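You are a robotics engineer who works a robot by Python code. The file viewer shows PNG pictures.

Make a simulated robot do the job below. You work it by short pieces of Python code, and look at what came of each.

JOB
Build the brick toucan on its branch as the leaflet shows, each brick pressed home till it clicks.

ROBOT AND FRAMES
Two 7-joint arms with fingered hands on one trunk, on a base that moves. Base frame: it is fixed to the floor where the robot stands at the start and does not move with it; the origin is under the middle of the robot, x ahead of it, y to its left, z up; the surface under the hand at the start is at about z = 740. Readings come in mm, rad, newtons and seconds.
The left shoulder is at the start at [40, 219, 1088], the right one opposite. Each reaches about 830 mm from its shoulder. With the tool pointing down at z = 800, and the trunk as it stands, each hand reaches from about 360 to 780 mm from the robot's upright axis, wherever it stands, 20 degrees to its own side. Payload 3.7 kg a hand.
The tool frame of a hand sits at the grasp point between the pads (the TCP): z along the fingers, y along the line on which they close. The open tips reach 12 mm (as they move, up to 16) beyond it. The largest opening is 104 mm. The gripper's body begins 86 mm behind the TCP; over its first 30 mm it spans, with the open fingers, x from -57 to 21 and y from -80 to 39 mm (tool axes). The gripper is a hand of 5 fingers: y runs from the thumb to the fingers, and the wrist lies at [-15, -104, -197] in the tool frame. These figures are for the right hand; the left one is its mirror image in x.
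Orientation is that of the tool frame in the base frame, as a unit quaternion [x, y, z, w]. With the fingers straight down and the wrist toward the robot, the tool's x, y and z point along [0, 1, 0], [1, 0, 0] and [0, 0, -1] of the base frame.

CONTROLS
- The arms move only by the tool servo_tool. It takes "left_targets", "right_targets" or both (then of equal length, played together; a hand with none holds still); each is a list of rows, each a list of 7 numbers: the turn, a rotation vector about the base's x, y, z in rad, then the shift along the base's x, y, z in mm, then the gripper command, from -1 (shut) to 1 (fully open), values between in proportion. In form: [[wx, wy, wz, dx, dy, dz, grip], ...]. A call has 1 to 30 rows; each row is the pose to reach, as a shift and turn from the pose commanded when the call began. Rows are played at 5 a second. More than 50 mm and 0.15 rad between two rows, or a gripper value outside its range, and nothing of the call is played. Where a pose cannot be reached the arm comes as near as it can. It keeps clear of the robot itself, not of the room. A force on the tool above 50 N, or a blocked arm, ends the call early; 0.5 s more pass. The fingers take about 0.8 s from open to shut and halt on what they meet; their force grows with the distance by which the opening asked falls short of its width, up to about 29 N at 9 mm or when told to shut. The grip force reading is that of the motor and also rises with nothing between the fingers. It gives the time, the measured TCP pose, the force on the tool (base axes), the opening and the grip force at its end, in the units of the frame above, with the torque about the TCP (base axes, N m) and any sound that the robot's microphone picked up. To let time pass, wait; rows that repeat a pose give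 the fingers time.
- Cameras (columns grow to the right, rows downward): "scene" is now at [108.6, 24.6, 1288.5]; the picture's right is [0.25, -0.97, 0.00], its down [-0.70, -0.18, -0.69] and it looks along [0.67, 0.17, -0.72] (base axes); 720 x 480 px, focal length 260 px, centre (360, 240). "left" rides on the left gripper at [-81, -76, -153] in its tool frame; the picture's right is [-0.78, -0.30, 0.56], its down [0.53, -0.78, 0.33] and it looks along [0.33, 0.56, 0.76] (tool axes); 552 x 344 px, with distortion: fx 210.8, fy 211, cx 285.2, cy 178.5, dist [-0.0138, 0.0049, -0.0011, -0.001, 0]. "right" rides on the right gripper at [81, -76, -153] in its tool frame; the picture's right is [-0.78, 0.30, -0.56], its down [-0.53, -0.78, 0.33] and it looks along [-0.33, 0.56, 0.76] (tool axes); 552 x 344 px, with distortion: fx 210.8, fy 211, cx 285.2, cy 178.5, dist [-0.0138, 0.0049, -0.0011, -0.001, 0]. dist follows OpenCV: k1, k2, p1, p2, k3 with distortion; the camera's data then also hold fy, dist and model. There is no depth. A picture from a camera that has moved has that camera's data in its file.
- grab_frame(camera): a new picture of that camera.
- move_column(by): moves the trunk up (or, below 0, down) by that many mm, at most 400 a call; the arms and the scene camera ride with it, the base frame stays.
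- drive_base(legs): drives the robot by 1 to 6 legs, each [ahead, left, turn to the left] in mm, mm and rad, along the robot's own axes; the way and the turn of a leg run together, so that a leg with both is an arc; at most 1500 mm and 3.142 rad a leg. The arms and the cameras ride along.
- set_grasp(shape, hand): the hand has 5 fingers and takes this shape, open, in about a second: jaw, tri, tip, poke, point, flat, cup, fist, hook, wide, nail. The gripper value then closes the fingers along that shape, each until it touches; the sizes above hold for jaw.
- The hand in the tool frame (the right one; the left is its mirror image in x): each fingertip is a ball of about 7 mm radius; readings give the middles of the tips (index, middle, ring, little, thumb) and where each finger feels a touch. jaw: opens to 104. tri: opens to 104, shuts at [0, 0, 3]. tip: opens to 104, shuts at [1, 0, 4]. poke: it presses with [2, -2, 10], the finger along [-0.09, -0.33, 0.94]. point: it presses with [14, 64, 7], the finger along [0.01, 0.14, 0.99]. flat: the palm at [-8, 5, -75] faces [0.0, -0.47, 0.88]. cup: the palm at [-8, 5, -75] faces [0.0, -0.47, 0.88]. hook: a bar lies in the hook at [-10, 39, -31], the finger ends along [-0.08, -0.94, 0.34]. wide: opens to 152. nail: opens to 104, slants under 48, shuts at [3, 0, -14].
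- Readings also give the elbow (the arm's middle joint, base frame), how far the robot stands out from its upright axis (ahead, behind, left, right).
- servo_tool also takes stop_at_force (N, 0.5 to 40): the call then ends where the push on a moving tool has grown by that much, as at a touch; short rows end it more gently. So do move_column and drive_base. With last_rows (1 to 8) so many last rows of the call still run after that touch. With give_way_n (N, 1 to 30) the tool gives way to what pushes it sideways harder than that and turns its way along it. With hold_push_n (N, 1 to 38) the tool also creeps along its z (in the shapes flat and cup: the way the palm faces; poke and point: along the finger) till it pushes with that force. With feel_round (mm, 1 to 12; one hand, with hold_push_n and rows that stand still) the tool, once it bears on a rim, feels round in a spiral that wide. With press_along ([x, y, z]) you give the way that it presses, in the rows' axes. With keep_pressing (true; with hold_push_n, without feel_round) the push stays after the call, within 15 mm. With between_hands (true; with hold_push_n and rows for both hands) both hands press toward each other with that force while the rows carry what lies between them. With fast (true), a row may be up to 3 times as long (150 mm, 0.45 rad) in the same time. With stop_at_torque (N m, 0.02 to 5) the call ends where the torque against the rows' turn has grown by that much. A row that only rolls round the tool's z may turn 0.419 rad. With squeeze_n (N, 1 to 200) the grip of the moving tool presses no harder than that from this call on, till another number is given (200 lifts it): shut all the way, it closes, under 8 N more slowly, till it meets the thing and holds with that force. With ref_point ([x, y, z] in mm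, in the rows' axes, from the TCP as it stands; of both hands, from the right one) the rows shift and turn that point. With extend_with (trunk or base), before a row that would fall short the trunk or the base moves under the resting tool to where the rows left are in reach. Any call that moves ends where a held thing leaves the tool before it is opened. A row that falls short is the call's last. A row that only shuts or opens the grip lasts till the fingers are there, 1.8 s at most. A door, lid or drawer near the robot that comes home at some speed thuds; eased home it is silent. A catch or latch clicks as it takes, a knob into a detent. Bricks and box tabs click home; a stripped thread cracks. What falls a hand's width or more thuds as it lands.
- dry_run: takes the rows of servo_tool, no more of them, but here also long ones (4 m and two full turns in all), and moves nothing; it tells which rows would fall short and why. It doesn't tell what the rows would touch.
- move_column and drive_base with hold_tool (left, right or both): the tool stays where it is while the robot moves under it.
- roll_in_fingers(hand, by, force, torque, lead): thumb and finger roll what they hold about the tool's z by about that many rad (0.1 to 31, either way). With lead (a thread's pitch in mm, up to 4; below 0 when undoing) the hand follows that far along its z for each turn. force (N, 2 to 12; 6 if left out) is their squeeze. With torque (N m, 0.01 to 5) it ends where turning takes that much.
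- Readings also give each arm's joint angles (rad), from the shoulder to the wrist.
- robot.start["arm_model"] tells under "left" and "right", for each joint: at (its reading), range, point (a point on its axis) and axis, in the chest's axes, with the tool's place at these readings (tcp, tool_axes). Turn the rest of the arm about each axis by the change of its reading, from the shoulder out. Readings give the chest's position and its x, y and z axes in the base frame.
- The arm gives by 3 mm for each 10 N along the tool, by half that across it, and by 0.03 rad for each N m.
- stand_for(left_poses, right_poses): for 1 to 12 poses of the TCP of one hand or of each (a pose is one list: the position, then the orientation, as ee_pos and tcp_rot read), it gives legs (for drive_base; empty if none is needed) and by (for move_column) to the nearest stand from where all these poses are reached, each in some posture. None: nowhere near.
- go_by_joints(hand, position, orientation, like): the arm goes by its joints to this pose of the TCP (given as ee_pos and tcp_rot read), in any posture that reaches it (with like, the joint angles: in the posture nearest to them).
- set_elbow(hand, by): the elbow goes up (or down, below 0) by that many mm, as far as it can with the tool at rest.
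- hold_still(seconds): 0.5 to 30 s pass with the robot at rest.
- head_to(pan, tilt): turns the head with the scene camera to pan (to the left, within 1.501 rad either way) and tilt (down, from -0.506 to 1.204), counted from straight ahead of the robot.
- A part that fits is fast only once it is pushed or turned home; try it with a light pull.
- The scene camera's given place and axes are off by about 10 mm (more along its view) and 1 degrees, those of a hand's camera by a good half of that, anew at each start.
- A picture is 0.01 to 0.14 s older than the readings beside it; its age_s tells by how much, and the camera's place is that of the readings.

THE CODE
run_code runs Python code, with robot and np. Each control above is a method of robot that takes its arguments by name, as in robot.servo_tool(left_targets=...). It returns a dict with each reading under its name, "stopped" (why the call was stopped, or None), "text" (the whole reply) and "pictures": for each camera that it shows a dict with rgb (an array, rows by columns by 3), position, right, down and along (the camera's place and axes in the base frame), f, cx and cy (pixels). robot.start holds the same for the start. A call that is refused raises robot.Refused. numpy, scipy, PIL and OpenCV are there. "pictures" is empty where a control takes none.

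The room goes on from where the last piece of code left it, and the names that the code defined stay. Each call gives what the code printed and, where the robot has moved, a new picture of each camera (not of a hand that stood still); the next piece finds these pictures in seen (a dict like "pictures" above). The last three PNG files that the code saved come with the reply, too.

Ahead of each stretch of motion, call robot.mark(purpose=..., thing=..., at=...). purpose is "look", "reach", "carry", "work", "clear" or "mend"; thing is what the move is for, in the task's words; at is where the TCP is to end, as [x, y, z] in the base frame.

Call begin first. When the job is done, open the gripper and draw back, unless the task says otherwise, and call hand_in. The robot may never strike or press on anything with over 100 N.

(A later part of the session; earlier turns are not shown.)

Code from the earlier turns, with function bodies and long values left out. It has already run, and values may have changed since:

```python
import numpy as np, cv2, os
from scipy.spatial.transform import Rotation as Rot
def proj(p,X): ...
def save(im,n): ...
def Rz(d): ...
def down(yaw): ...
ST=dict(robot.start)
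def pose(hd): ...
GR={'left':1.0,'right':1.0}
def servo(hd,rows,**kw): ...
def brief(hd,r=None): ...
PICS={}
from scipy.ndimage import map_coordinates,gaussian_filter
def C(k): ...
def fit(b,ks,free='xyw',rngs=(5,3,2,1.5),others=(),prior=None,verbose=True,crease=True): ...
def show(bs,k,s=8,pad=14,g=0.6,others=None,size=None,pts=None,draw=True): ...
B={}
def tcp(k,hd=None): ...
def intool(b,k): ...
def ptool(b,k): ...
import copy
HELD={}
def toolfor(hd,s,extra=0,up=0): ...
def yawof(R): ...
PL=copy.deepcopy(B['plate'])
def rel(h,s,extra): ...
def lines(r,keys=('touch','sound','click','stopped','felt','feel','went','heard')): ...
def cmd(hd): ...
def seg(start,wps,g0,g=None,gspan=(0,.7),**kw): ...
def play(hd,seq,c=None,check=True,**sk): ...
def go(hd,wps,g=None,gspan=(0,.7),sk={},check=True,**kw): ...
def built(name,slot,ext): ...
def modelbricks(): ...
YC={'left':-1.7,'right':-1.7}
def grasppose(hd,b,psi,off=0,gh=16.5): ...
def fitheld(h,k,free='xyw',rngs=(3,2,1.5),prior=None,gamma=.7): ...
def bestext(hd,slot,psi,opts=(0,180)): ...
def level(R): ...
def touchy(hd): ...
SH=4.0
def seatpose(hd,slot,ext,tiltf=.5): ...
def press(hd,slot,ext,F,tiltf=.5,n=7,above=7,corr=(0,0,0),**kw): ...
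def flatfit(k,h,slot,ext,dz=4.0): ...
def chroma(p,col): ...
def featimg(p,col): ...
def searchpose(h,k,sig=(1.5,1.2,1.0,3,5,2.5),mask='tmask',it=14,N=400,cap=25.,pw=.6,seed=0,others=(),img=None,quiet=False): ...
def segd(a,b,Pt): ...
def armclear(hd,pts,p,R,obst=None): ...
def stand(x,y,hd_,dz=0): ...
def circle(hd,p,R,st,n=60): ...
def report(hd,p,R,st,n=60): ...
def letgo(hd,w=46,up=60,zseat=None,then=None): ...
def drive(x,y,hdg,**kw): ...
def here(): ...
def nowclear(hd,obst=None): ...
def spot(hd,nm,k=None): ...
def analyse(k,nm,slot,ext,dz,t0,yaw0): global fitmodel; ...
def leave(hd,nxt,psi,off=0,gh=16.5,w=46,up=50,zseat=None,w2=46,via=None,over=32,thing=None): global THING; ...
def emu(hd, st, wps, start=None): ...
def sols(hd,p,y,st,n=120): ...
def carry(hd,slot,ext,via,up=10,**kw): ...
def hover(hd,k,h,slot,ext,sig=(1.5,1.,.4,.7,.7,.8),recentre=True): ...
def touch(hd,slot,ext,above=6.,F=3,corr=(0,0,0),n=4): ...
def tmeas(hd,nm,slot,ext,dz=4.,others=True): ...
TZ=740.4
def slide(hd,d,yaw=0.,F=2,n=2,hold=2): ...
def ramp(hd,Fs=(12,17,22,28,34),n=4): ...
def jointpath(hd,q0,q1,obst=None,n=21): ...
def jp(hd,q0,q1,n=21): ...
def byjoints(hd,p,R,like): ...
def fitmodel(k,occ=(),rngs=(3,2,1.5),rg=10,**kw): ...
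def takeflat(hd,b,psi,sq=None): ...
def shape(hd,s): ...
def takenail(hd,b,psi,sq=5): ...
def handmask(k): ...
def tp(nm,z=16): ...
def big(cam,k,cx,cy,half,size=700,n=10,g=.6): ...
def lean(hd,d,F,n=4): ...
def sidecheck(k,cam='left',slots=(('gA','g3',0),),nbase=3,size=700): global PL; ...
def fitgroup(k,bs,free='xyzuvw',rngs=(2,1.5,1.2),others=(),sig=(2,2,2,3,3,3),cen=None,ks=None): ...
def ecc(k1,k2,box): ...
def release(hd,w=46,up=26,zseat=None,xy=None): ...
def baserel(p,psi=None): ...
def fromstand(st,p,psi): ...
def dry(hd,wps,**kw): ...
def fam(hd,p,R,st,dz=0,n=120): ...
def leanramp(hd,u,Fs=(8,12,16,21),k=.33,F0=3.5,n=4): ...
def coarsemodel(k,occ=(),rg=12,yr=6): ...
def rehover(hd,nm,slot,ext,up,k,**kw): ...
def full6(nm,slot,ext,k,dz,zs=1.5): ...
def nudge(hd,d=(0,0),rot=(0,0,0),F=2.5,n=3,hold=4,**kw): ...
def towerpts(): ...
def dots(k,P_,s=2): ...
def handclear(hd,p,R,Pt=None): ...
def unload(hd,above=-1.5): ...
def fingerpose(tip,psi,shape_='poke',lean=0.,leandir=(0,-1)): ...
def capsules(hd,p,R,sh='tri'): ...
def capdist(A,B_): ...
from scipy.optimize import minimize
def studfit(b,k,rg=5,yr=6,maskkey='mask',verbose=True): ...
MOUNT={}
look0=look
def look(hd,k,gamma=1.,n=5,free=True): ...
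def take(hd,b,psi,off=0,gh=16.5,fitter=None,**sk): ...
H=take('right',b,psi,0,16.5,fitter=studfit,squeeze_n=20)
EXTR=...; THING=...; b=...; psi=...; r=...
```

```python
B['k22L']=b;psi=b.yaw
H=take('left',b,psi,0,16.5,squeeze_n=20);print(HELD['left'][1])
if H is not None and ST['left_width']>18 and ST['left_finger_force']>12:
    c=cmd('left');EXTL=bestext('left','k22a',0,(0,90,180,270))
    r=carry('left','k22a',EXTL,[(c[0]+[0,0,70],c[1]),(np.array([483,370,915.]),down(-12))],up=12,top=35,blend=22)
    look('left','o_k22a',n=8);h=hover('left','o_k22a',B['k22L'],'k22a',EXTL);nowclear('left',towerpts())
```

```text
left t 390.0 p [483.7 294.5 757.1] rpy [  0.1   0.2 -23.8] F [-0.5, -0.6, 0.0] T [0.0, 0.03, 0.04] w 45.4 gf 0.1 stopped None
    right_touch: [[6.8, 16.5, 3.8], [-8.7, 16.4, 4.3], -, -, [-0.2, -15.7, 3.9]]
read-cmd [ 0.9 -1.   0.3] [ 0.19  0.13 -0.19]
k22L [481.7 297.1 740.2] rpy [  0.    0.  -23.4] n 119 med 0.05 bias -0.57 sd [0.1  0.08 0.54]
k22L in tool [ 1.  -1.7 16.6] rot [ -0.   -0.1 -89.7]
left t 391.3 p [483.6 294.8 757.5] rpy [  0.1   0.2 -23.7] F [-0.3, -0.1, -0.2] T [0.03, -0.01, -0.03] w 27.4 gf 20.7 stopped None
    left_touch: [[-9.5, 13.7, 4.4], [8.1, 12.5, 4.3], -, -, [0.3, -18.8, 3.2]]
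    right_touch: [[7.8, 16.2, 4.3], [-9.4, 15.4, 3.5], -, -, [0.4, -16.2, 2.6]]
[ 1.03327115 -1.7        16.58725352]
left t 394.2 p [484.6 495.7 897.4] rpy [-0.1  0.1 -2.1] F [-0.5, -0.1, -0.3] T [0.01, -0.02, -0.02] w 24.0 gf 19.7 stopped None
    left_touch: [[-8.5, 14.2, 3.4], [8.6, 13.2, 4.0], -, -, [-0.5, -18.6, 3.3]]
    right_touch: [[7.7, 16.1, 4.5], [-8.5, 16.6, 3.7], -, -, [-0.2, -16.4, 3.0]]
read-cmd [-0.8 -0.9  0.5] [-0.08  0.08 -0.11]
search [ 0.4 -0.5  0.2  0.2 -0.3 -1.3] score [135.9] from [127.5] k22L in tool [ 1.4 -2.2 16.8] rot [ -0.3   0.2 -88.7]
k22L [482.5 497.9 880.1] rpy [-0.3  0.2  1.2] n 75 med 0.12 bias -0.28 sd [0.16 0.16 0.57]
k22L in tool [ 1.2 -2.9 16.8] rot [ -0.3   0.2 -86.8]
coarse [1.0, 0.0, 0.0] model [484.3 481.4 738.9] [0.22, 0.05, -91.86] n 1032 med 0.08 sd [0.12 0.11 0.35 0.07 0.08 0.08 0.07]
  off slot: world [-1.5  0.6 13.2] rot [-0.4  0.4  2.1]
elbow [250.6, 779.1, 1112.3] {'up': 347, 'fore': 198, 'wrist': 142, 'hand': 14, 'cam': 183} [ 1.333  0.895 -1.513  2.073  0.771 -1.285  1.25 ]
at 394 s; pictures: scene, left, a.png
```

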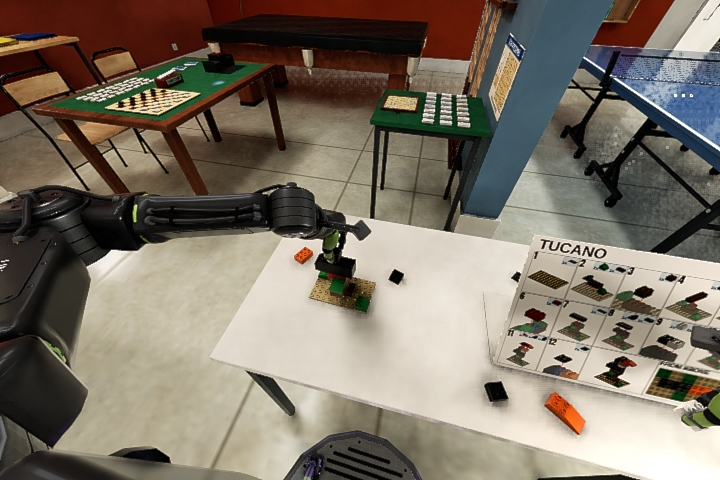

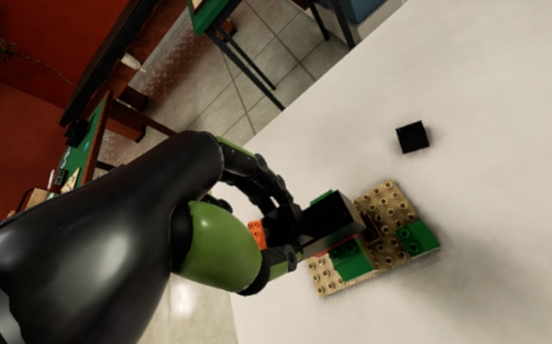

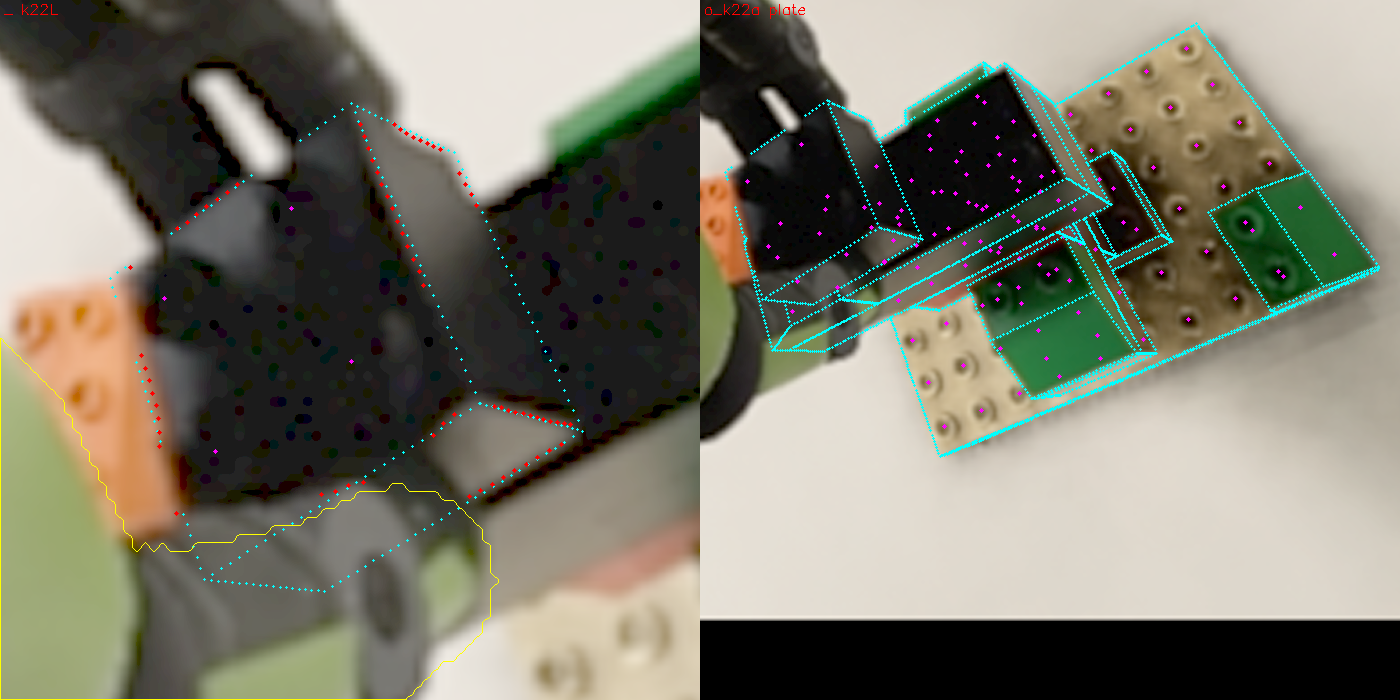

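```python
r=touch('left','k22a',EXTL,above=7,F=2.5,n=5)
off,ya=tmeas('left','k22L','k22a',EXTL,dz=4);print(off,ya,cmd('left')[0],ST['left_mean force'])
```

```text
seat [486.8 495.8 883.7] [ 0.   0.  -4.1]
left t 395.2 p [486.9 495.7 891. ] rpy [ 0.2 -0.3 -4.1] F [0.2, -0.4, 0.2] T [-0.01, 0.01, 0.01] w 24.0 gf 20.4 stopped None
    left_touch: [[-7.8, 13.0, 3.7], [8.4, 12.9, 4.3], -, -, [-0.3, -18.0, 2.7]]
    right_touch: [[7.8, 15.2, 4.2], [-8.2, 14.8, 4.2], -, -, [-0.2, -16.5, 3.0]]
left t 396.5 p [487.2 495.1 889. ] rpy [ 0.2 -0.3 -4.1] F [-1.6, 0.1, 2.7] T [0.0, 0.06, 0.01] w 24.0 gf 20.2 stopped None
    left_touch: [[-8.4, 13.7, 3.8], [8.4, 12.9, 4.1], -, -, [-0.2, -18.0, 3.1]]
    right_touch: [[7.8, 15.1, 4.0], [-8.2, 14.9, 3.9], -, -, [-0.6, -16.6, 3.1]]
above seat 5.3
coarse [0.0, -1.0, 0.0] model [483.7 480.6 739.5] [-0.04, 0.06, -91.84] n 1062 med 0.08 sd [0.1  0.1  0.29 0.07 0.08 0.07 0.07]
t26_k22L off [0.79 0.58] [0.52 0.56] yaw 0.2 1.0 tcp over seat 21.5 k22L in tool [ 1.7 -2.6 17.5] rot [ -0.1   0.4 -86.8]
[0.6566025  0.57170392] 0.6411183545496462 [487.0362177 495.3826735 887.9      ] [-0.41, -0.03, 1.65]
at 396 s; pictures: scene, left, a.png
```

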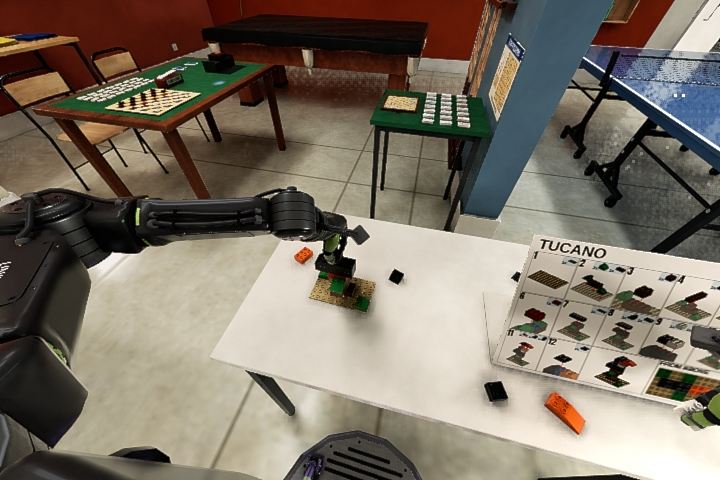

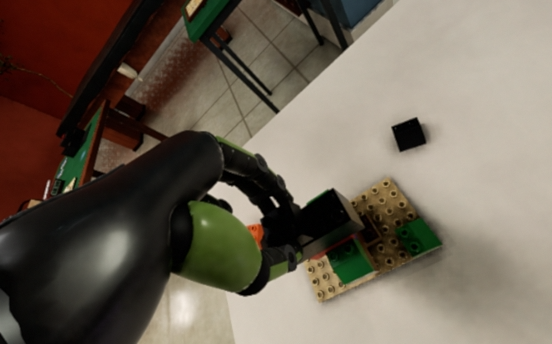

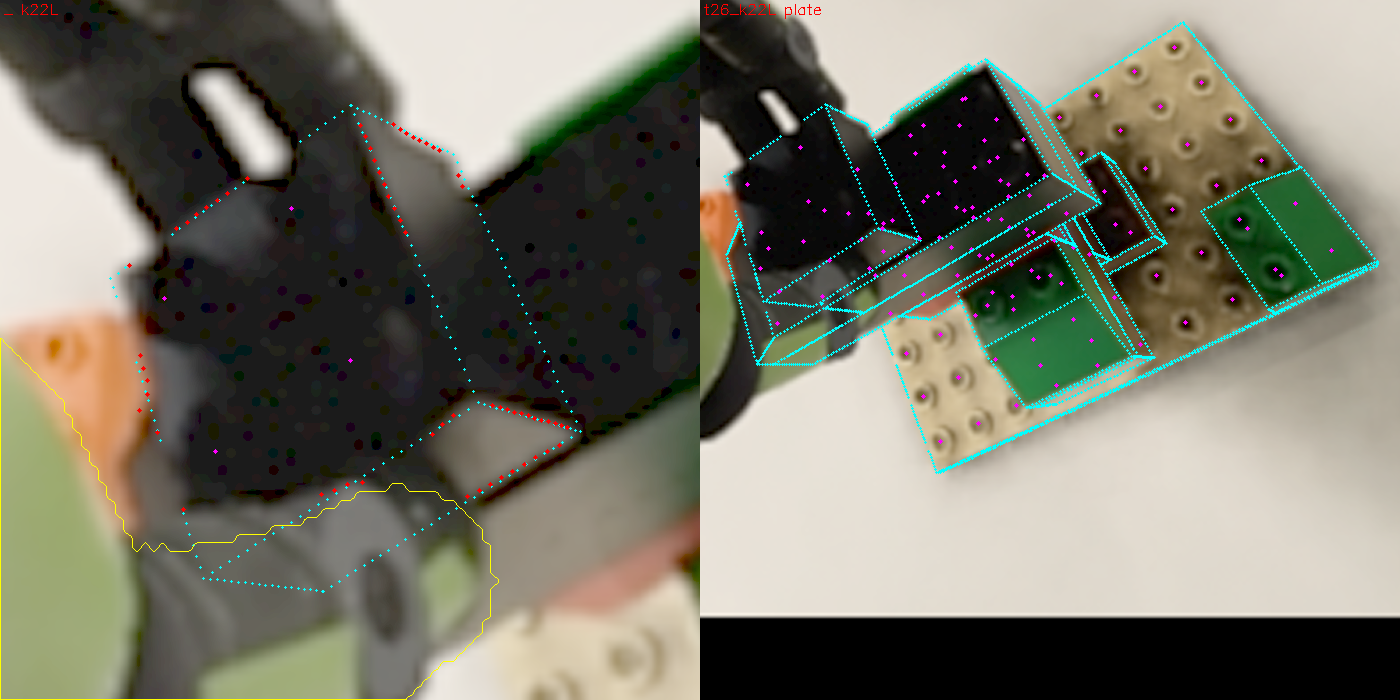

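```python
r=slide('left',[-1.2,-0.9],-0.5,F=3,n=2,hold=3)
off,ya=tmeas('left','k22L','k22a',EXTL,dz=4);print(off,ya,cmd('left')[0],ST['left_mean force'])
```

```text
left t 397.6 p [485.  495.8 888.2] rpy [ 0.3 -0.2 -4.5] F [0.4, 0.1, 2.0] T [0.01, 0.0, 0.07] w 23.7 gf 20.2 stopped None
coarse [-1.0, 1.0, 0.0] model [482.6 482.  739.3] [-0.06, -0.04, -92.25] n 1056 med 0.08 sd [0.1  0.1  0.3  0.07 0.09 0.07 0.07]
t27_k22L off [-0.39 -0.17] [-0.78 -0.16] yaw -0.6 0.3 tcp over seat 20.9 k22L in tool [ 1.8 -2.6 16.9] rot [ -0.3   0.3 -87.5]
[-0.58630219 -0.16612179] -0.1288407602579666 [485.47554198 494.7944542  886.8       ] [0.24, -0.31, 2.36]
at 398 s; pictures: scene, a.png
```

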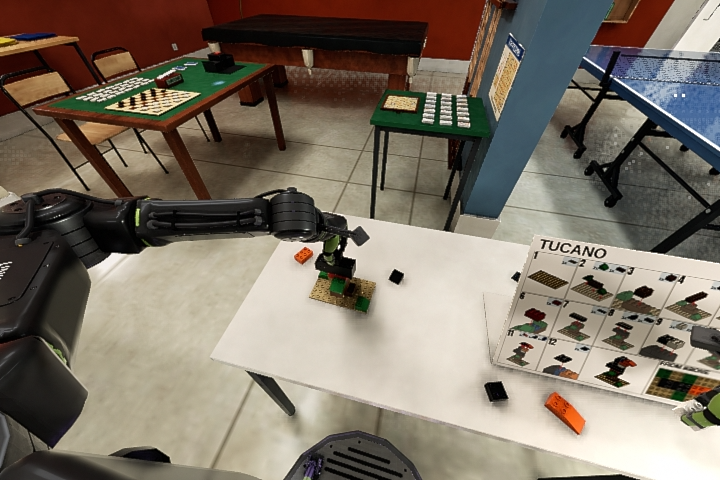

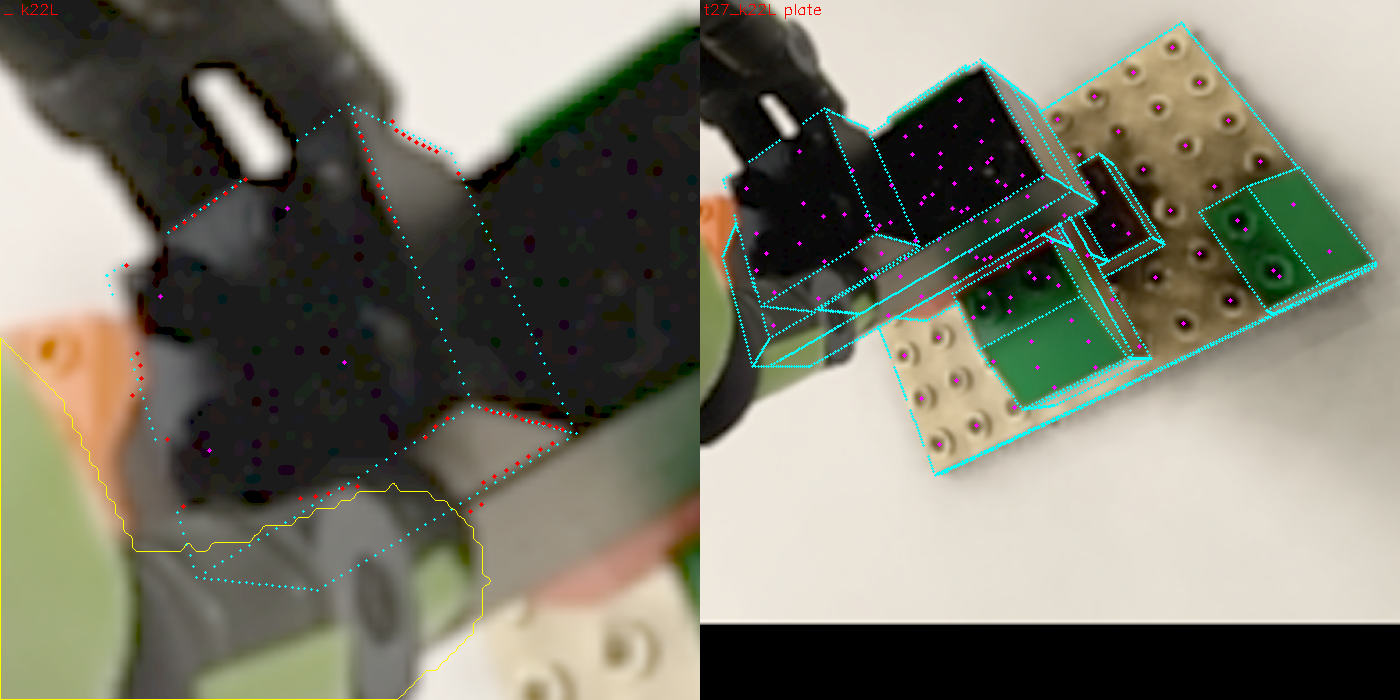

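```python
z0=pose('left')[0][2]
def pressto(hd,u,Fs=(12,17,22),k=.07,F0=3,n=4,minsink=2.0):
    z0=pose(hd)[0][2];u=np.array(u,float)
    for i,F in enumerate(Fs):
        r=lean(hd,u*k*(F-F0),F,n);F0=F;s=z0-pose(hd)[0][2];print('   sunk',round(s,1))
        if 'heard' in r or r['stopped'] or (F>=16 and s<minsink): break
    return r
r=pressto('left',[-0.3,-1])
```

```text
left t 398.7 p [485.2 494.6 885.7] rpy [ 0.2 -0.6 -4.5] F [-1.1, 1.4, 8.6] T [0.02, 0.03, 0.05] w 23.8 gf 20.2 stopped None
    left_mean force: [0.19, 0.77, 9.15]
    right_mean force: [0.2, -0.45, -0.15]
   sunk 2.5
left t 399.7 p [487.7 494.4 884. ] rpy [ 0.2 -1.  -4.5] F [-1.3, 3.6, 17.4] T [0.02, 0.07, 0.03] w 24.0 gf 20.5 stopped None
    left_mean force: [-1.21, 2.05, 14.87]
    right_mean force: [0.15, 0.15, 0.23]
    heard: click
   sunk 4.2
at 400 s; pictures: scene, left
```

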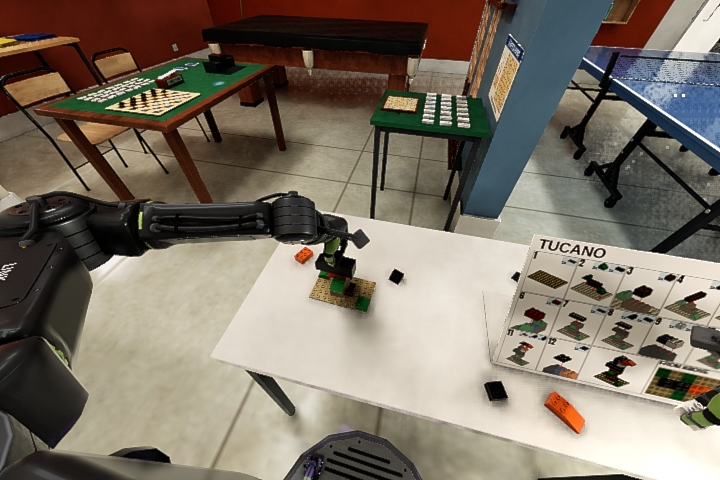

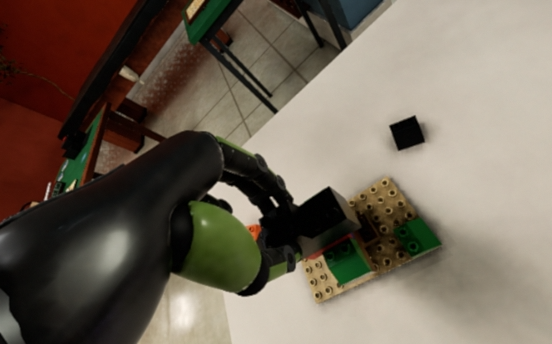

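```python
built('k22L','k22a',EXTL);PL.set(483,481.5,TZ,-92.2)
b=B['or23'];print(b.t,b.yaw,b.nx,b.ny);TP=towerpts()
for psi,off_ in((b.yaw+90,8),(b.yaw+90,-8),(b.yaw-90,8),(b.yaw-90,-8),(b.yaw,0)):
    gp,R=grasppose('left',b,psi,off_,16.5);print(round(psi),off_,gp.round(),dry('left',[(np.array([500,560,940.]),down(psi/2)),(gp+[0,0,80],R),(gp,R)])['text'].split('\n')[0][:140])
    Q,W=circle('left',gp,R,here(),50);o=np.argsort(W[:,3,2])
    for i in (o[np.unique(np.linspace(0,len(o)-1,3).astype(int))] if len(o) else []): print('    ',W[i,3].round(0),{k:round(v) for k,v in armclear('left',W[i],gp,R,TP).items()})
```

```text
[565.44145734 628.13609092 740.4       ] -22.72902077533483 3 2
67 8 [573. 627. 757.] every row is in reach
     [234. 476. 917.] {'up': 165, 'fore': 9, 'wrist': 14, 'hand': 22, 'cam': 40}
     [ 280.  695. 1016.] {'up': 227, 'fore': 26, 'wrist': 14, 'hand': 22, 'cam': 40}
     [ 325.  681. 1120.] {'up': 258, 'fore': 26, 'wrist': 14, 'hand': 22, 'cam': 40}
67 -8 [559. 633. 757.] every row is in reach
     [219. 582. 900.] {'up': 187, 'fore': 19, 'wrist': 13, 'hand': 20, 'cam': 33}
     [256. 695. 982.] {'up': 228, 'fore': 26, 'wrist': 13, 'hand': 20, 'cam': 33}
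     [ 316.  697. 1117.] {'up': 269, 'fore': 26, 'wrist': 13, 'hand': 20, 'cam': 33}
-113 8 [572. 623. 757.] left hand would fall short: row 2, 3 (row 2: the arm is stretched; short by 7.0 mm and 0.052 rad; the last pose is in reach with the trunk m
-113 -8 [557. 630. 757.] left hand would fall short: row 3 (row 3: the arm is stretched; short by 61.0 mm and 0.0 rad; the last pose is in reach with the trunk moved
-23 0 [567. 627. 757.] every row is in reach
     [196. 618. 894.] {'up': 217, 'fore': 109, 'wrist': 86, 'hand': 62, 'cam': 48}
     [ 270.  764. 1146.] {'up': 348, 'fore': 120, 'wrist': 86, 'hand': 62, 'cam': 48}
     [ 359.  526. 1174.] {'up': 244, 'fore': 121, 'wrist': 86, 'hand': 62, 'cam': 48}
at 400 s; pictures: scene
```

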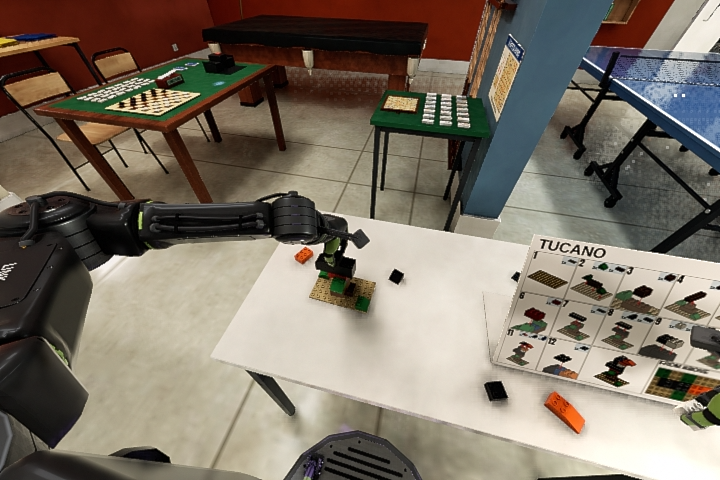

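```python
r=leave('left','or23',B['or23'].yaw,0,17,w=46,up=50,zseat=885.8,w2=62,thing='orange 2x3 brick',via=[(np.array([545,600,915.]),down(-15))])
b=spot('left','or23');print(b.t,b.yaw);nowclear('left',towerpts())
```

```text
left t 401.8 p [488.  494.3 887.2] rpy [ 0.1 -0.2 -4.5] F [0.4, 0.0, -1.0] T [0.01, 0.0, 0.02] w 46.8 gf 0.1 stopped None
    right_touch: [[9.2, 15.0, 2.5], [-9.3, 15.7, 4.1], -, -, [-1.3, -16.1, 2.5]]
left t 404.5 p [568.2 628.  789.5] rpy [ -0.    0.2 -22.6] F [-0.3, 0.5, -0.1] T [-0.02, -0.02, 0.0] w 60.8 gf 0.1 stopped None
    right_touch: [[10.1, 15.3, 4.2], [-9.0, 14.1, 3.4], -, -, [0.4, -15.8, 2.4]]
read-cmd [1.1 1.3 0.4] [0.03 0.16 0.14]
or23 [564.2 627.1 740.4] rpy [  0.    0.  -22.8] n 168 med 0.06 bias -0.44 sd [0.1  0.08 0.31]
    was [565.4 628.1 740.4] -22.7
[564.24875733 627.14451876 740.4       ] -22.784661345892044
elbow [223.1, 795.4, 1081.4] {'up': 354, 'fore': 142, 'wrist': 101, 'hand': 70, 'cam': 68} [ 1.154  0.969 -1.511  1.429  1.278 -0.616  0.152]
at 404 s; pictures: scene, left, a.png
```

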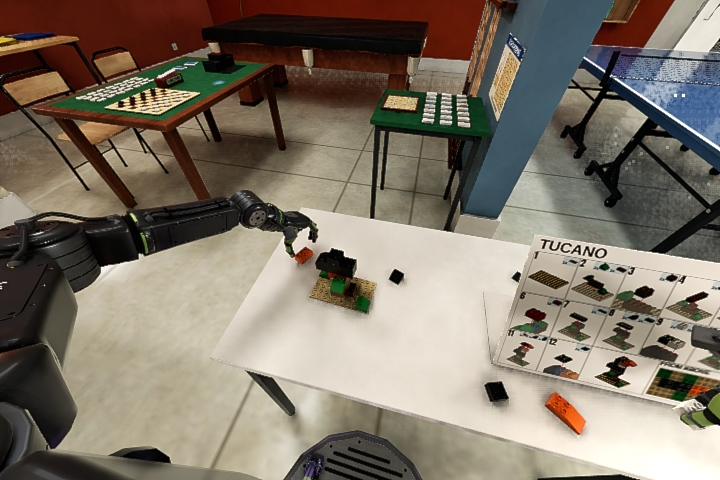

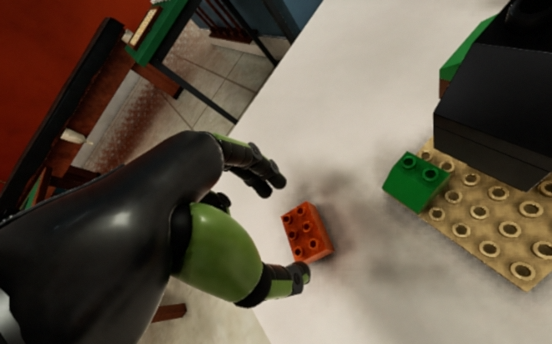

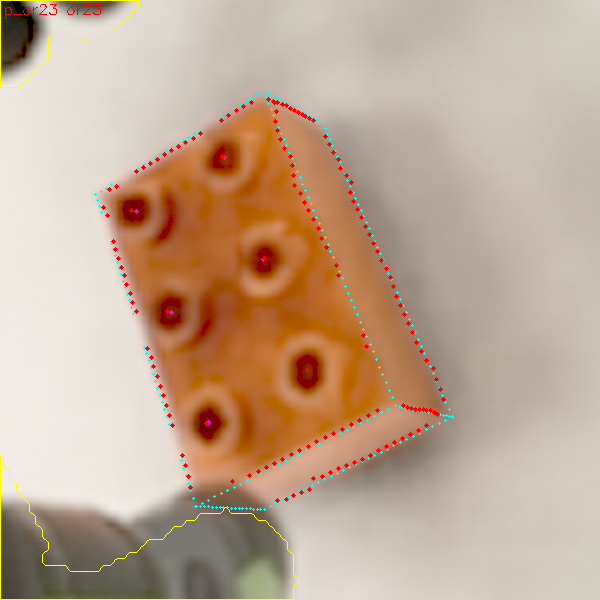

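```python
B['or23']=b;psi=b.yaw
H=take('left',b,psi,0,17,squeeze_n=22);print(HELD['left'][1])
def carryside(hd,slot,ext,via,side,up=12,top=30,**kw):
    PL.set(PL.t[0],PL.t[1],TZ,PL.yaw);p,R=toolfor(hd,slot,ext,up);R=level(R);s=np.r_[side,0.]
    robot.mark(purpose='carry',thing=THING,at=(p-[0,0,up]).tolist())
    c=cmd(hd);seq=seg(c,list(via)+[(p+s*2.5+[0,0,top],R),(p+s,R)],GR[hd],**dict(dict(vmax=38,acc=11,blend=16),**kw))
    return play(hd,seq+[seq[-1]],c)
if H is not None and ST['left_width']>35 and ST['left_finger_force']>12:
    c=cmd('left');EXTL=bestext('left','or23',-92);pS,RS=toolfor('left','or23',EXTL,0);print(EXTL,pS,yawof(RS))
    robot.mark(purpose='carry',thing=THING,at=pS.tolist())
    r=go('left',[(c[0]+[0,4,60],c[1]),(np.array([545,675,880.]),down(-50)),(np.array([505,700,935.]),down(-85))],vmax=38,acc=11,blend=30);nowclear('left',towerpts())
    if r is not None and not r['stopped']:
        THING='white 2x2 brick'
        r=carryside('right','white',EXTR,[(np.array([375,120,895.]),down(-55)),(np.array([455,340,925.]),down(-15))],(0,-7),up=12,top=22,blend=25)
        look('right','o_white',n=8);h=hover('right','o_white',B['white'],'white',EXTR)
        h2=studfit(copy.deepcopy(h),'o_white',2,4,'tmask');rel(h2,'white',EXTR)
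```

```text
left t 406.3 p [566.  628.9 756.8] rpy [ -0.    0.2 -22.6] F [0.7, -0.9, -0.3] T [0.02, -0.02, 0.01] w 60.8 gf 0.1 stopped None
    right_touch: [[7.9, 14.9, 3.9], [-8.5, 15.5, 3.8], -, -, [0.3, -16.5, 3.3]]
read-cmd [-0.1  2.2 -0.3] [0.03 0.16 0.2 ]
or23 [564.2 627.1 740.6] rpy [  0.    0.  -22.9] n 172 med 0.08 bias -0.53 sd [0.09 0.08 0.31]
or23 in tool [-0.4 -1.8 16.5] rot [  0.   -0.1 -90.2]
left t 408.8 p [565.9 628.5 757. ] rpy [ -0.    0.2 -22.6] F [0.1, -0.3, 0.3] T [0.02, 0.0, -0.01] w 39.6 gf 22.0 stopped None
    left_touch: [[-8.1, 22.7, 4.2], [9.9, 23.7, 3.7], -, -, [-0.5, -23.9, 2.8]]
    right_touch: [[8.7, 14.8, 4.0], [-8.0, 14.7, 3.6], -, -, [0.2, -16.0, 2.8]]
[-0.38348266 -1.7        16.51334781]
0 [482.39663331 455.80422199 904.11334781] [  0.    0.  -92.2]
left t 412.1 p [506.2 700.3 937.3] rpy [ -0.3  -0.1 -85.1] F [-0.1, 0.3, -0.1] T [-0.01, 0.02, 0.01] w 39.5 gf 22.1 stopped None
    left_touch: [[-8.1, 23.0, 3.3], [9.4, 23.0, 3.8], -, -, [0.0, -23.6, 2.2]]
    right_touch: [[8.5, 15.3, 3.7], [-9.6, 14.9, 3.7], -, -, [-0.3, -15.4, 2.3]]
elbow [217.5, 808.7, 1123.1] {'up': 385, 'fore': 334, 'wrist': 277, 'hand': 136, 'cam': 315} [ 1.365  1.038 -1.3    1.129  2.077 -1.506 -1.414]
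right t 417.3 p [484.2 458.3 896.2] rpy [-0.1 -0.1 -2.1] F [0.6, 0.9, 0.6] T [-0.01, -0.01, 0.0] w 24.7 gf 19.9 stopped None
    left_touch: [[-9.6, 22.3, 3.1], [8.3, 23.1, 3.9], -, -, [-1.7, -24.5, 3.0]]
    right_touch: [[7.8, 16.1, 2.9], [-9.4, 15.1, 3.3], -, -, [0.1, -15.8, 3.1]]
read-cmd [-0.4 -0.   0.1] [-0.08 -0.08  0.09]
search [-0.3  0.2  0.   0.6  0.8  0.8] score [267.2] from [256.1] white in tool [-0.3 -2.1 16.1] rot [ 0.6 -0.8 -0.8]
white [482.5 458.2 880. ] rpy [ 0.6 -0.7 86.8] n 109 med 0.09 bias -0.07 sd [0.1  0.09 0.48]
white in tool [-0.2 -2.1 16.1] rot [ 0.6 -0.8 -1.1]
coarse [0.0, -2.0, -1.5] model [483.3 479.8 739.1] [0.1, 0.32, -93.16] n 1101 med 0.08 sd [0.1  0.09 0.37 0.05 0.06 0.06 0.06]
  off slot: world [ 0.4 -5.  13. ] rot [0.4 0.6 0.1]
studfit white 4 studs [ 0.44  0.02 -0.63] score 0.78 [483.  458.2 880. ] 86.3
  off slot: world [ 0.8 -5.  13. ] rot [ 0.4  0.6 -0.6]
at 417 s; pictures: scene, right, left, a.png
```

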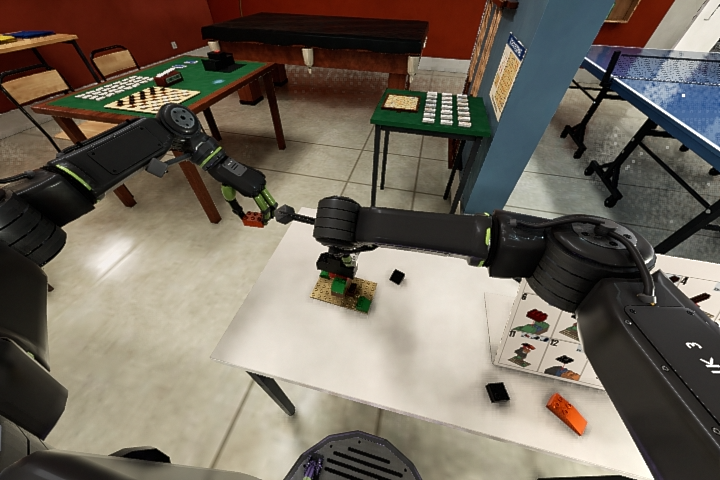

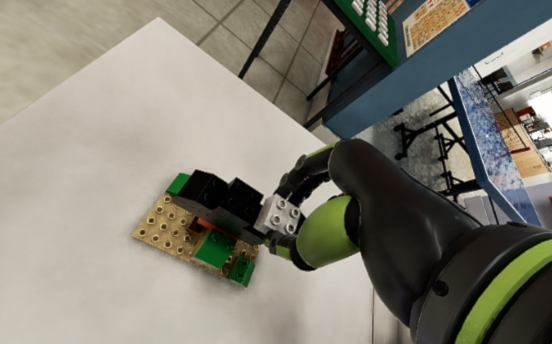

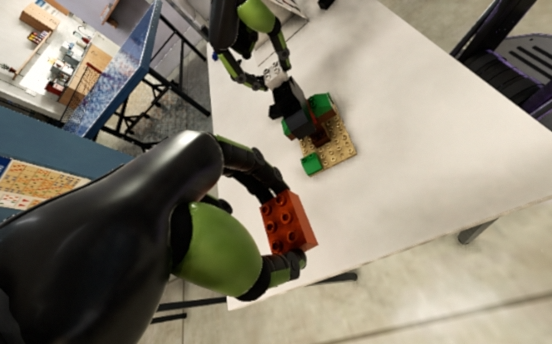

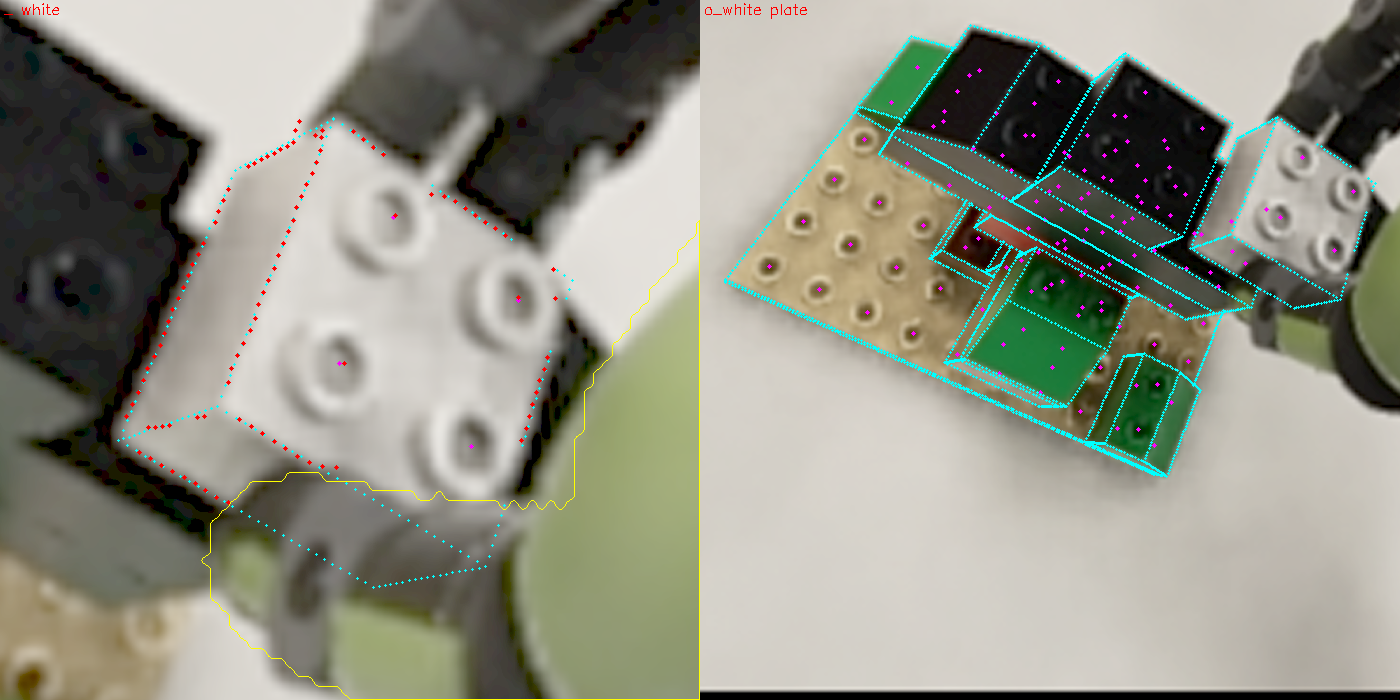

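```python
r=touch('right','white',EXTR,above=7,F=2.5,corr=(-0.2,-0.3,0),n=5)
off,ya=tmeas('right','white','white',EXTR,dz=4);print(off,ya,cmd('right')[0],ST['right_mean force'])
```

```text
seat [484.1 463.  883.1] [ 0.    0.   -2.22]
right t 418.4 p [484.4 463.  891.6] rpy [ 0.   0.  -2.1] F [0.3, 0.3, -0.7] T [0.02, -0.01, 0.0] w 24.7 gf 20.3 stopped None
    left_touch: [[-8.0, 22.7, 3.5], [8.5, 24.2, 3.6], -, -, [0.8, -24.5, 3.7]]
    right_touch: [[8.1, 16.1, 3.1], [-9.5, 15.4, 4.6], -, -, [0.2, -15.5, 3.0]]
right t 419.7 p [486.3 462.  889.1] rpy [-0.1 -0.1 -2.1] F [0.7, 0.4, 3.0] T [0.0, 0.02, 0.01] w 25.0 gf 19.7 stopped None
    left_touch: [[-8.0, 23.2, 3.9], [8.6, 24.1, 3.4], -, -, [-0.8, -23.2, 3.2]]
    right_touch: [[8.3, 14.6, 2.5], [-8.5, 15.5, 4.6], -, -, [-1.2, -16.1, 2.7]]
above seat 6.0
coarse [1.0, -1.0, 0.0] model [485.1 478.7 738.7] [0.07, 0.34, -93.09] n 1145 med 0.08 sd [0.11 0.1  0.36 0.06 0.07 0.07 0.06]
t28_white off [ 1.6  -2.04] [ 1.52 -1.9 ] yaw 1.9 2.5 tcp over seat 22.5 white in tool [-1.9 -0.7 18.5] rot [ 0.  -0.4  1.5]
[ 1.56160196 -1.97097941] 2.186523313199202 [484.29937664 463.2882062  886.8       ] [0.0, -0.03, 1.94]
at 420 s; pictures: scene, right, a.png
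```

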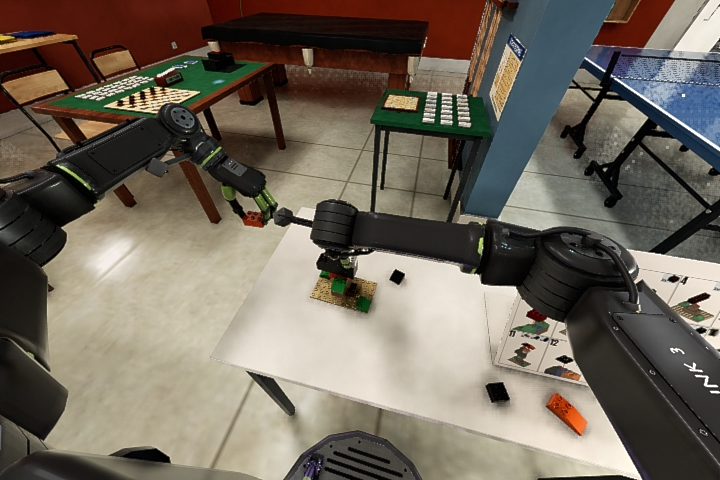

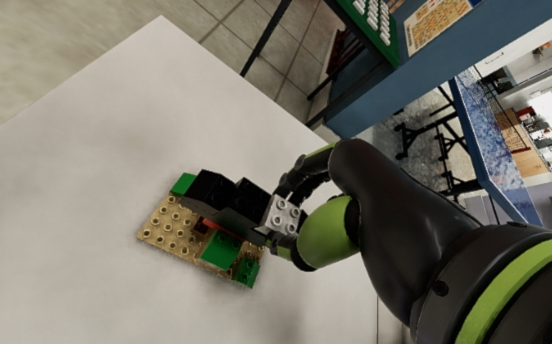

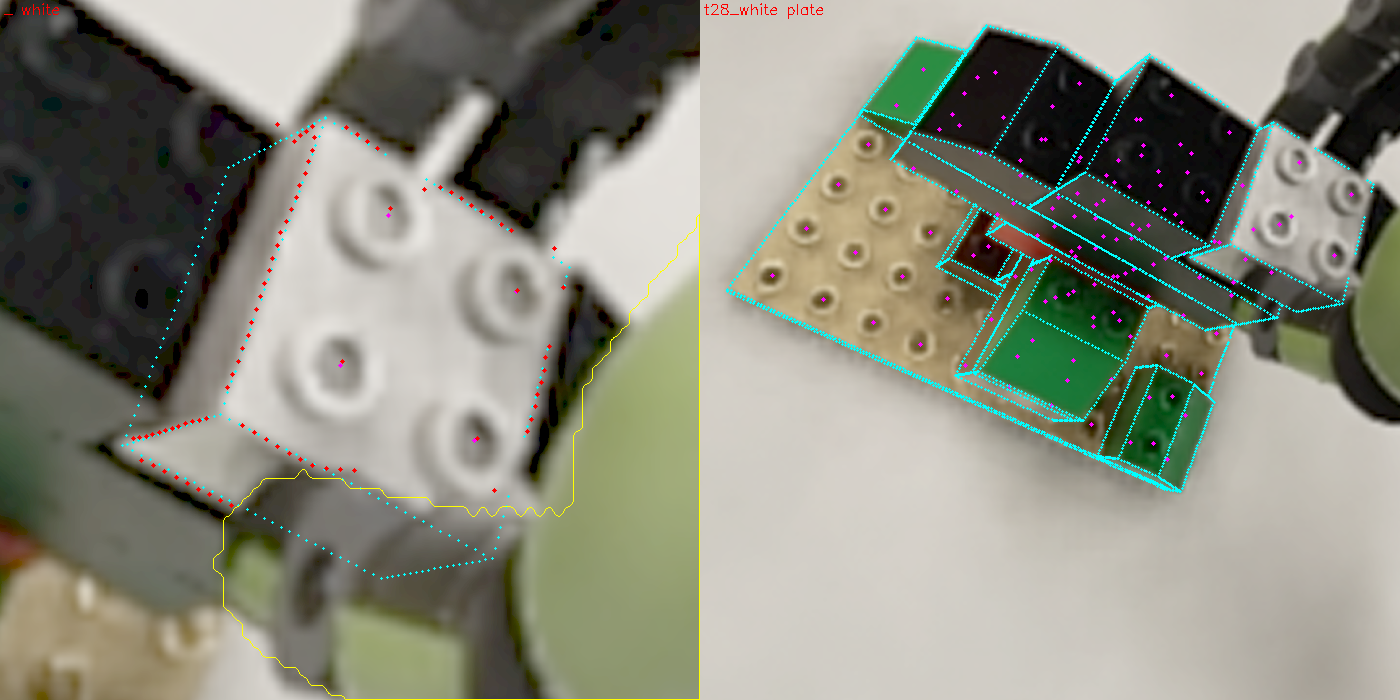

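```python
r=slide('right',[-1.6,2.2],-1.7,F=2.5,n=3,hold=3)
off,ya=tmeas('right','white','white',EXTR,dz=4);print(off,ya,cmd('right')[0],ST['right_mean force'])
```

```text
right t 421.1 p [482.8 464.7 888.3] rpy [-0.2 -0.2 -3.6] F [1.1, -0.3, 1.3] T [-0.01, -0.02, 0.01] w 25.1 gf 20.1 stopped None
coarse [-2.0, 1.0, 0.0] model [483.2 480.1 739.1] [0.22, 0.5, -93.15] n 1198 med 0.08 sd [0.11 0.1  0.33 0.05 0.06 0.07 0.06]
t29_white off [-0.13  0.64] [-0.21  0.68] yaw -0.4 -0.3 tcp over seat 21.3 white in tool [-1.  -1.3 17.4] rot [-0.1 -0.7  0.2]
[-0.17013898  0.65981655] -0.35798762306929044 [482.67614624 465.34367057 886.6       ] [0.84, -0.6, 1.37]
at 421 s; pictures: scene, a.png
```

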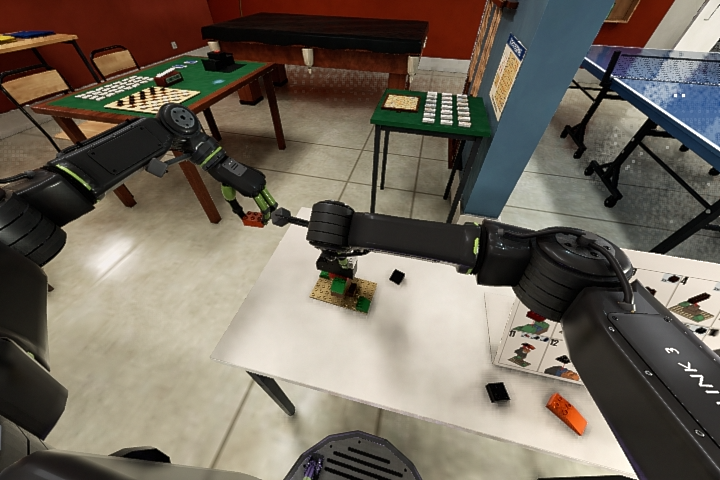

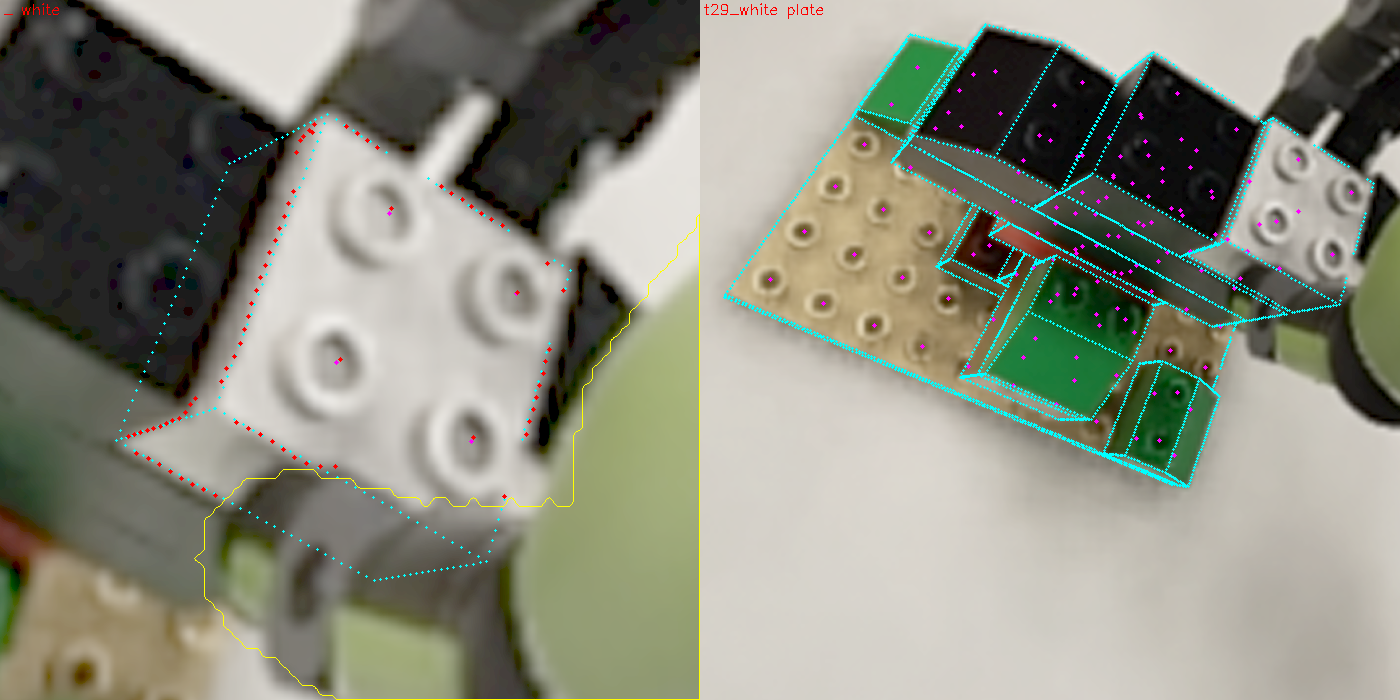

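```python
r=pressto('right',[0,1],k=.04)
```

```text
right t 422.2 p [481.9 465.2 884.3] rpy [ 0.1 -0.2 -3.6] F [-0.7, -2.2, 10.4] T [-0.03, 0.01, -0.05] w 25.6 gf 19.8 stopped None
    left_mean force: [-0.05, 0.15, -0.52]
    right_mean force: [-0.55, -1.74, 9.58]
   sunk 4.0
right t 423.1 p [482.6 466.6 884.1] rpy [ 0.1 -0.4 -3.6] F [-0.7, -4.8, 14.6] T [-0.02, 0.01, 0.01] w 25.7 gf 20.2 stopped None
    left_mean force: [0.34, -0.25, -0.65]
    right_mean force: [-1.75, -3.98, 14.46]
    heard: click
   sunk 4.2
at 423 s; pictures: scene, right
```

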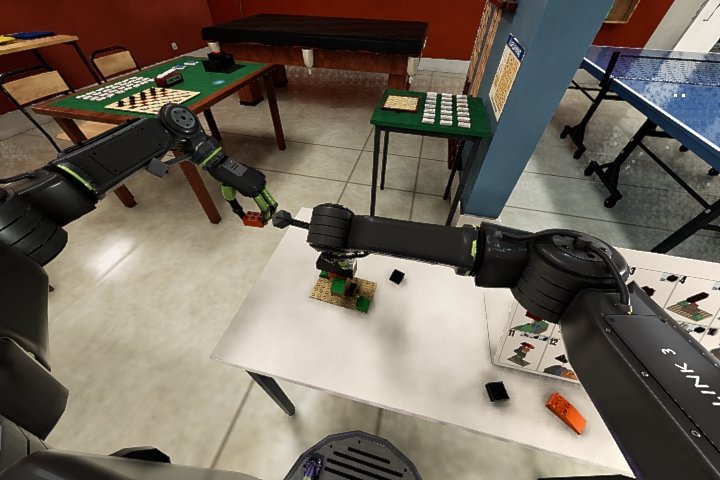

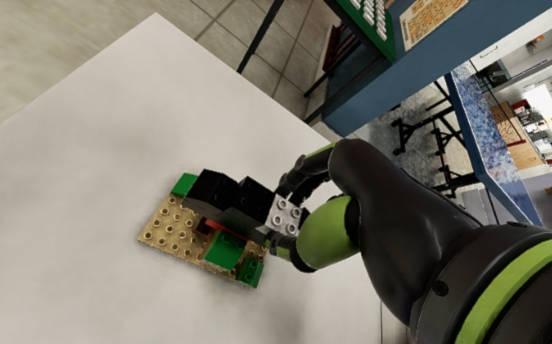

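```python
built('white','white',EXTR);b=B['k22R'];print(b.t,b.yaw)
for psi in(b.yaw,b.yaw-90):
    gp,R=grasppose('right',b,psi,0,16.5);print(psi,handclear('right',gp,R),dry('right',[(np.array([482,465,935.]),down(-3)),(np.array([410,280,900.]),down(psi/2)),(gp+[0,0,62],R),(gp,R)])['text'].split('\n')[0][:150])
```

```text
[326.00368961 106.24301961 740.4       ] 18.870725335186897
18.870725335186897 17 every row is in reach
-71.1292746648131 33 every row is in reach
at 423 s; pictures: scene
```

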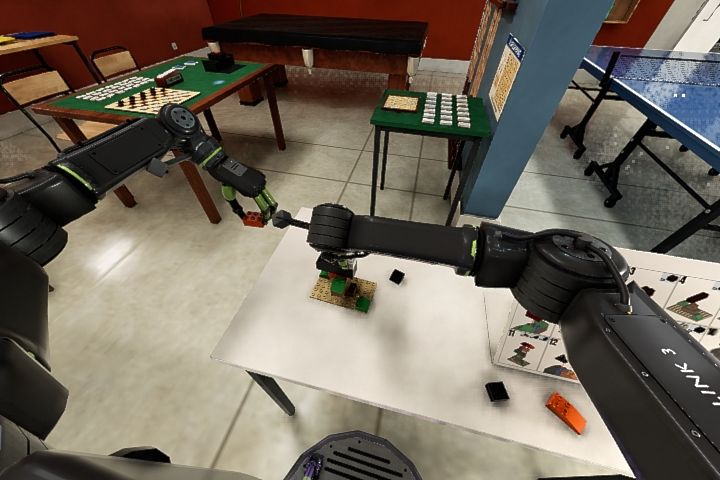

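```python
psi=B['k22R'].yaw-90
r=leave('right','k22R',psi,0,16.5,w=46,up=45,zseat=885.3,thing='black 2x2 brick',via=[(np.array([400,280,900.]),down(-38))])
b=spot('right','k22R');print(b.t,b.yaw);nowclear('right')
```

```text
right t 425.2 p [482.9 466.6 885.2] rpy [ 0.1 -0.1 -3.6] F [-0.1, -0.3, 0.3] T [0.02, 0.0, 0.01] w 45.9 gf 0.1 stopped None
    left_touch: [[-7.8, 23.7, 3.8], [7.6, 22.3, 3.7], -, -, [0.4, -24.0, 3.2]]
right t 429.3 p [325.1 103.2 789.8] rpy [  0.    0.1 -70.8] F [0.1, -0.1, -0.2] T [-0.01, -0.01, -0.01] w 45.5 gf 0.1 stopped None
    left_touch: [[-8.5, 23.4, 4.0], [7.8, 22.3, 3.6], -, -, [0.2, -23.8, 3.1]]
read-cmd [-1.6 -1.4  0.9] [0.11 0.02 0.36]
k22R [327.1 107.3 740.4] rpy [ 0.   0.  19.5] n 135 med 0.1 bias -0.48 sd [0.09 0.09 0.48]
    was [326.  106.2 740.4] 18.9
[327.12231588 107.34013048 740.4       ] 19.510389676201708
elbow [317.6, -53.7, 1139.7] {'up': 204, 'fore': 178, 'wrist': 144, 'hand': 50, 'cam': 125} [ 1.543  0.571 -2.246  2.234 -2.126  1.703 -0.093]
at 429 s; pictures: scene, right, a.png
```

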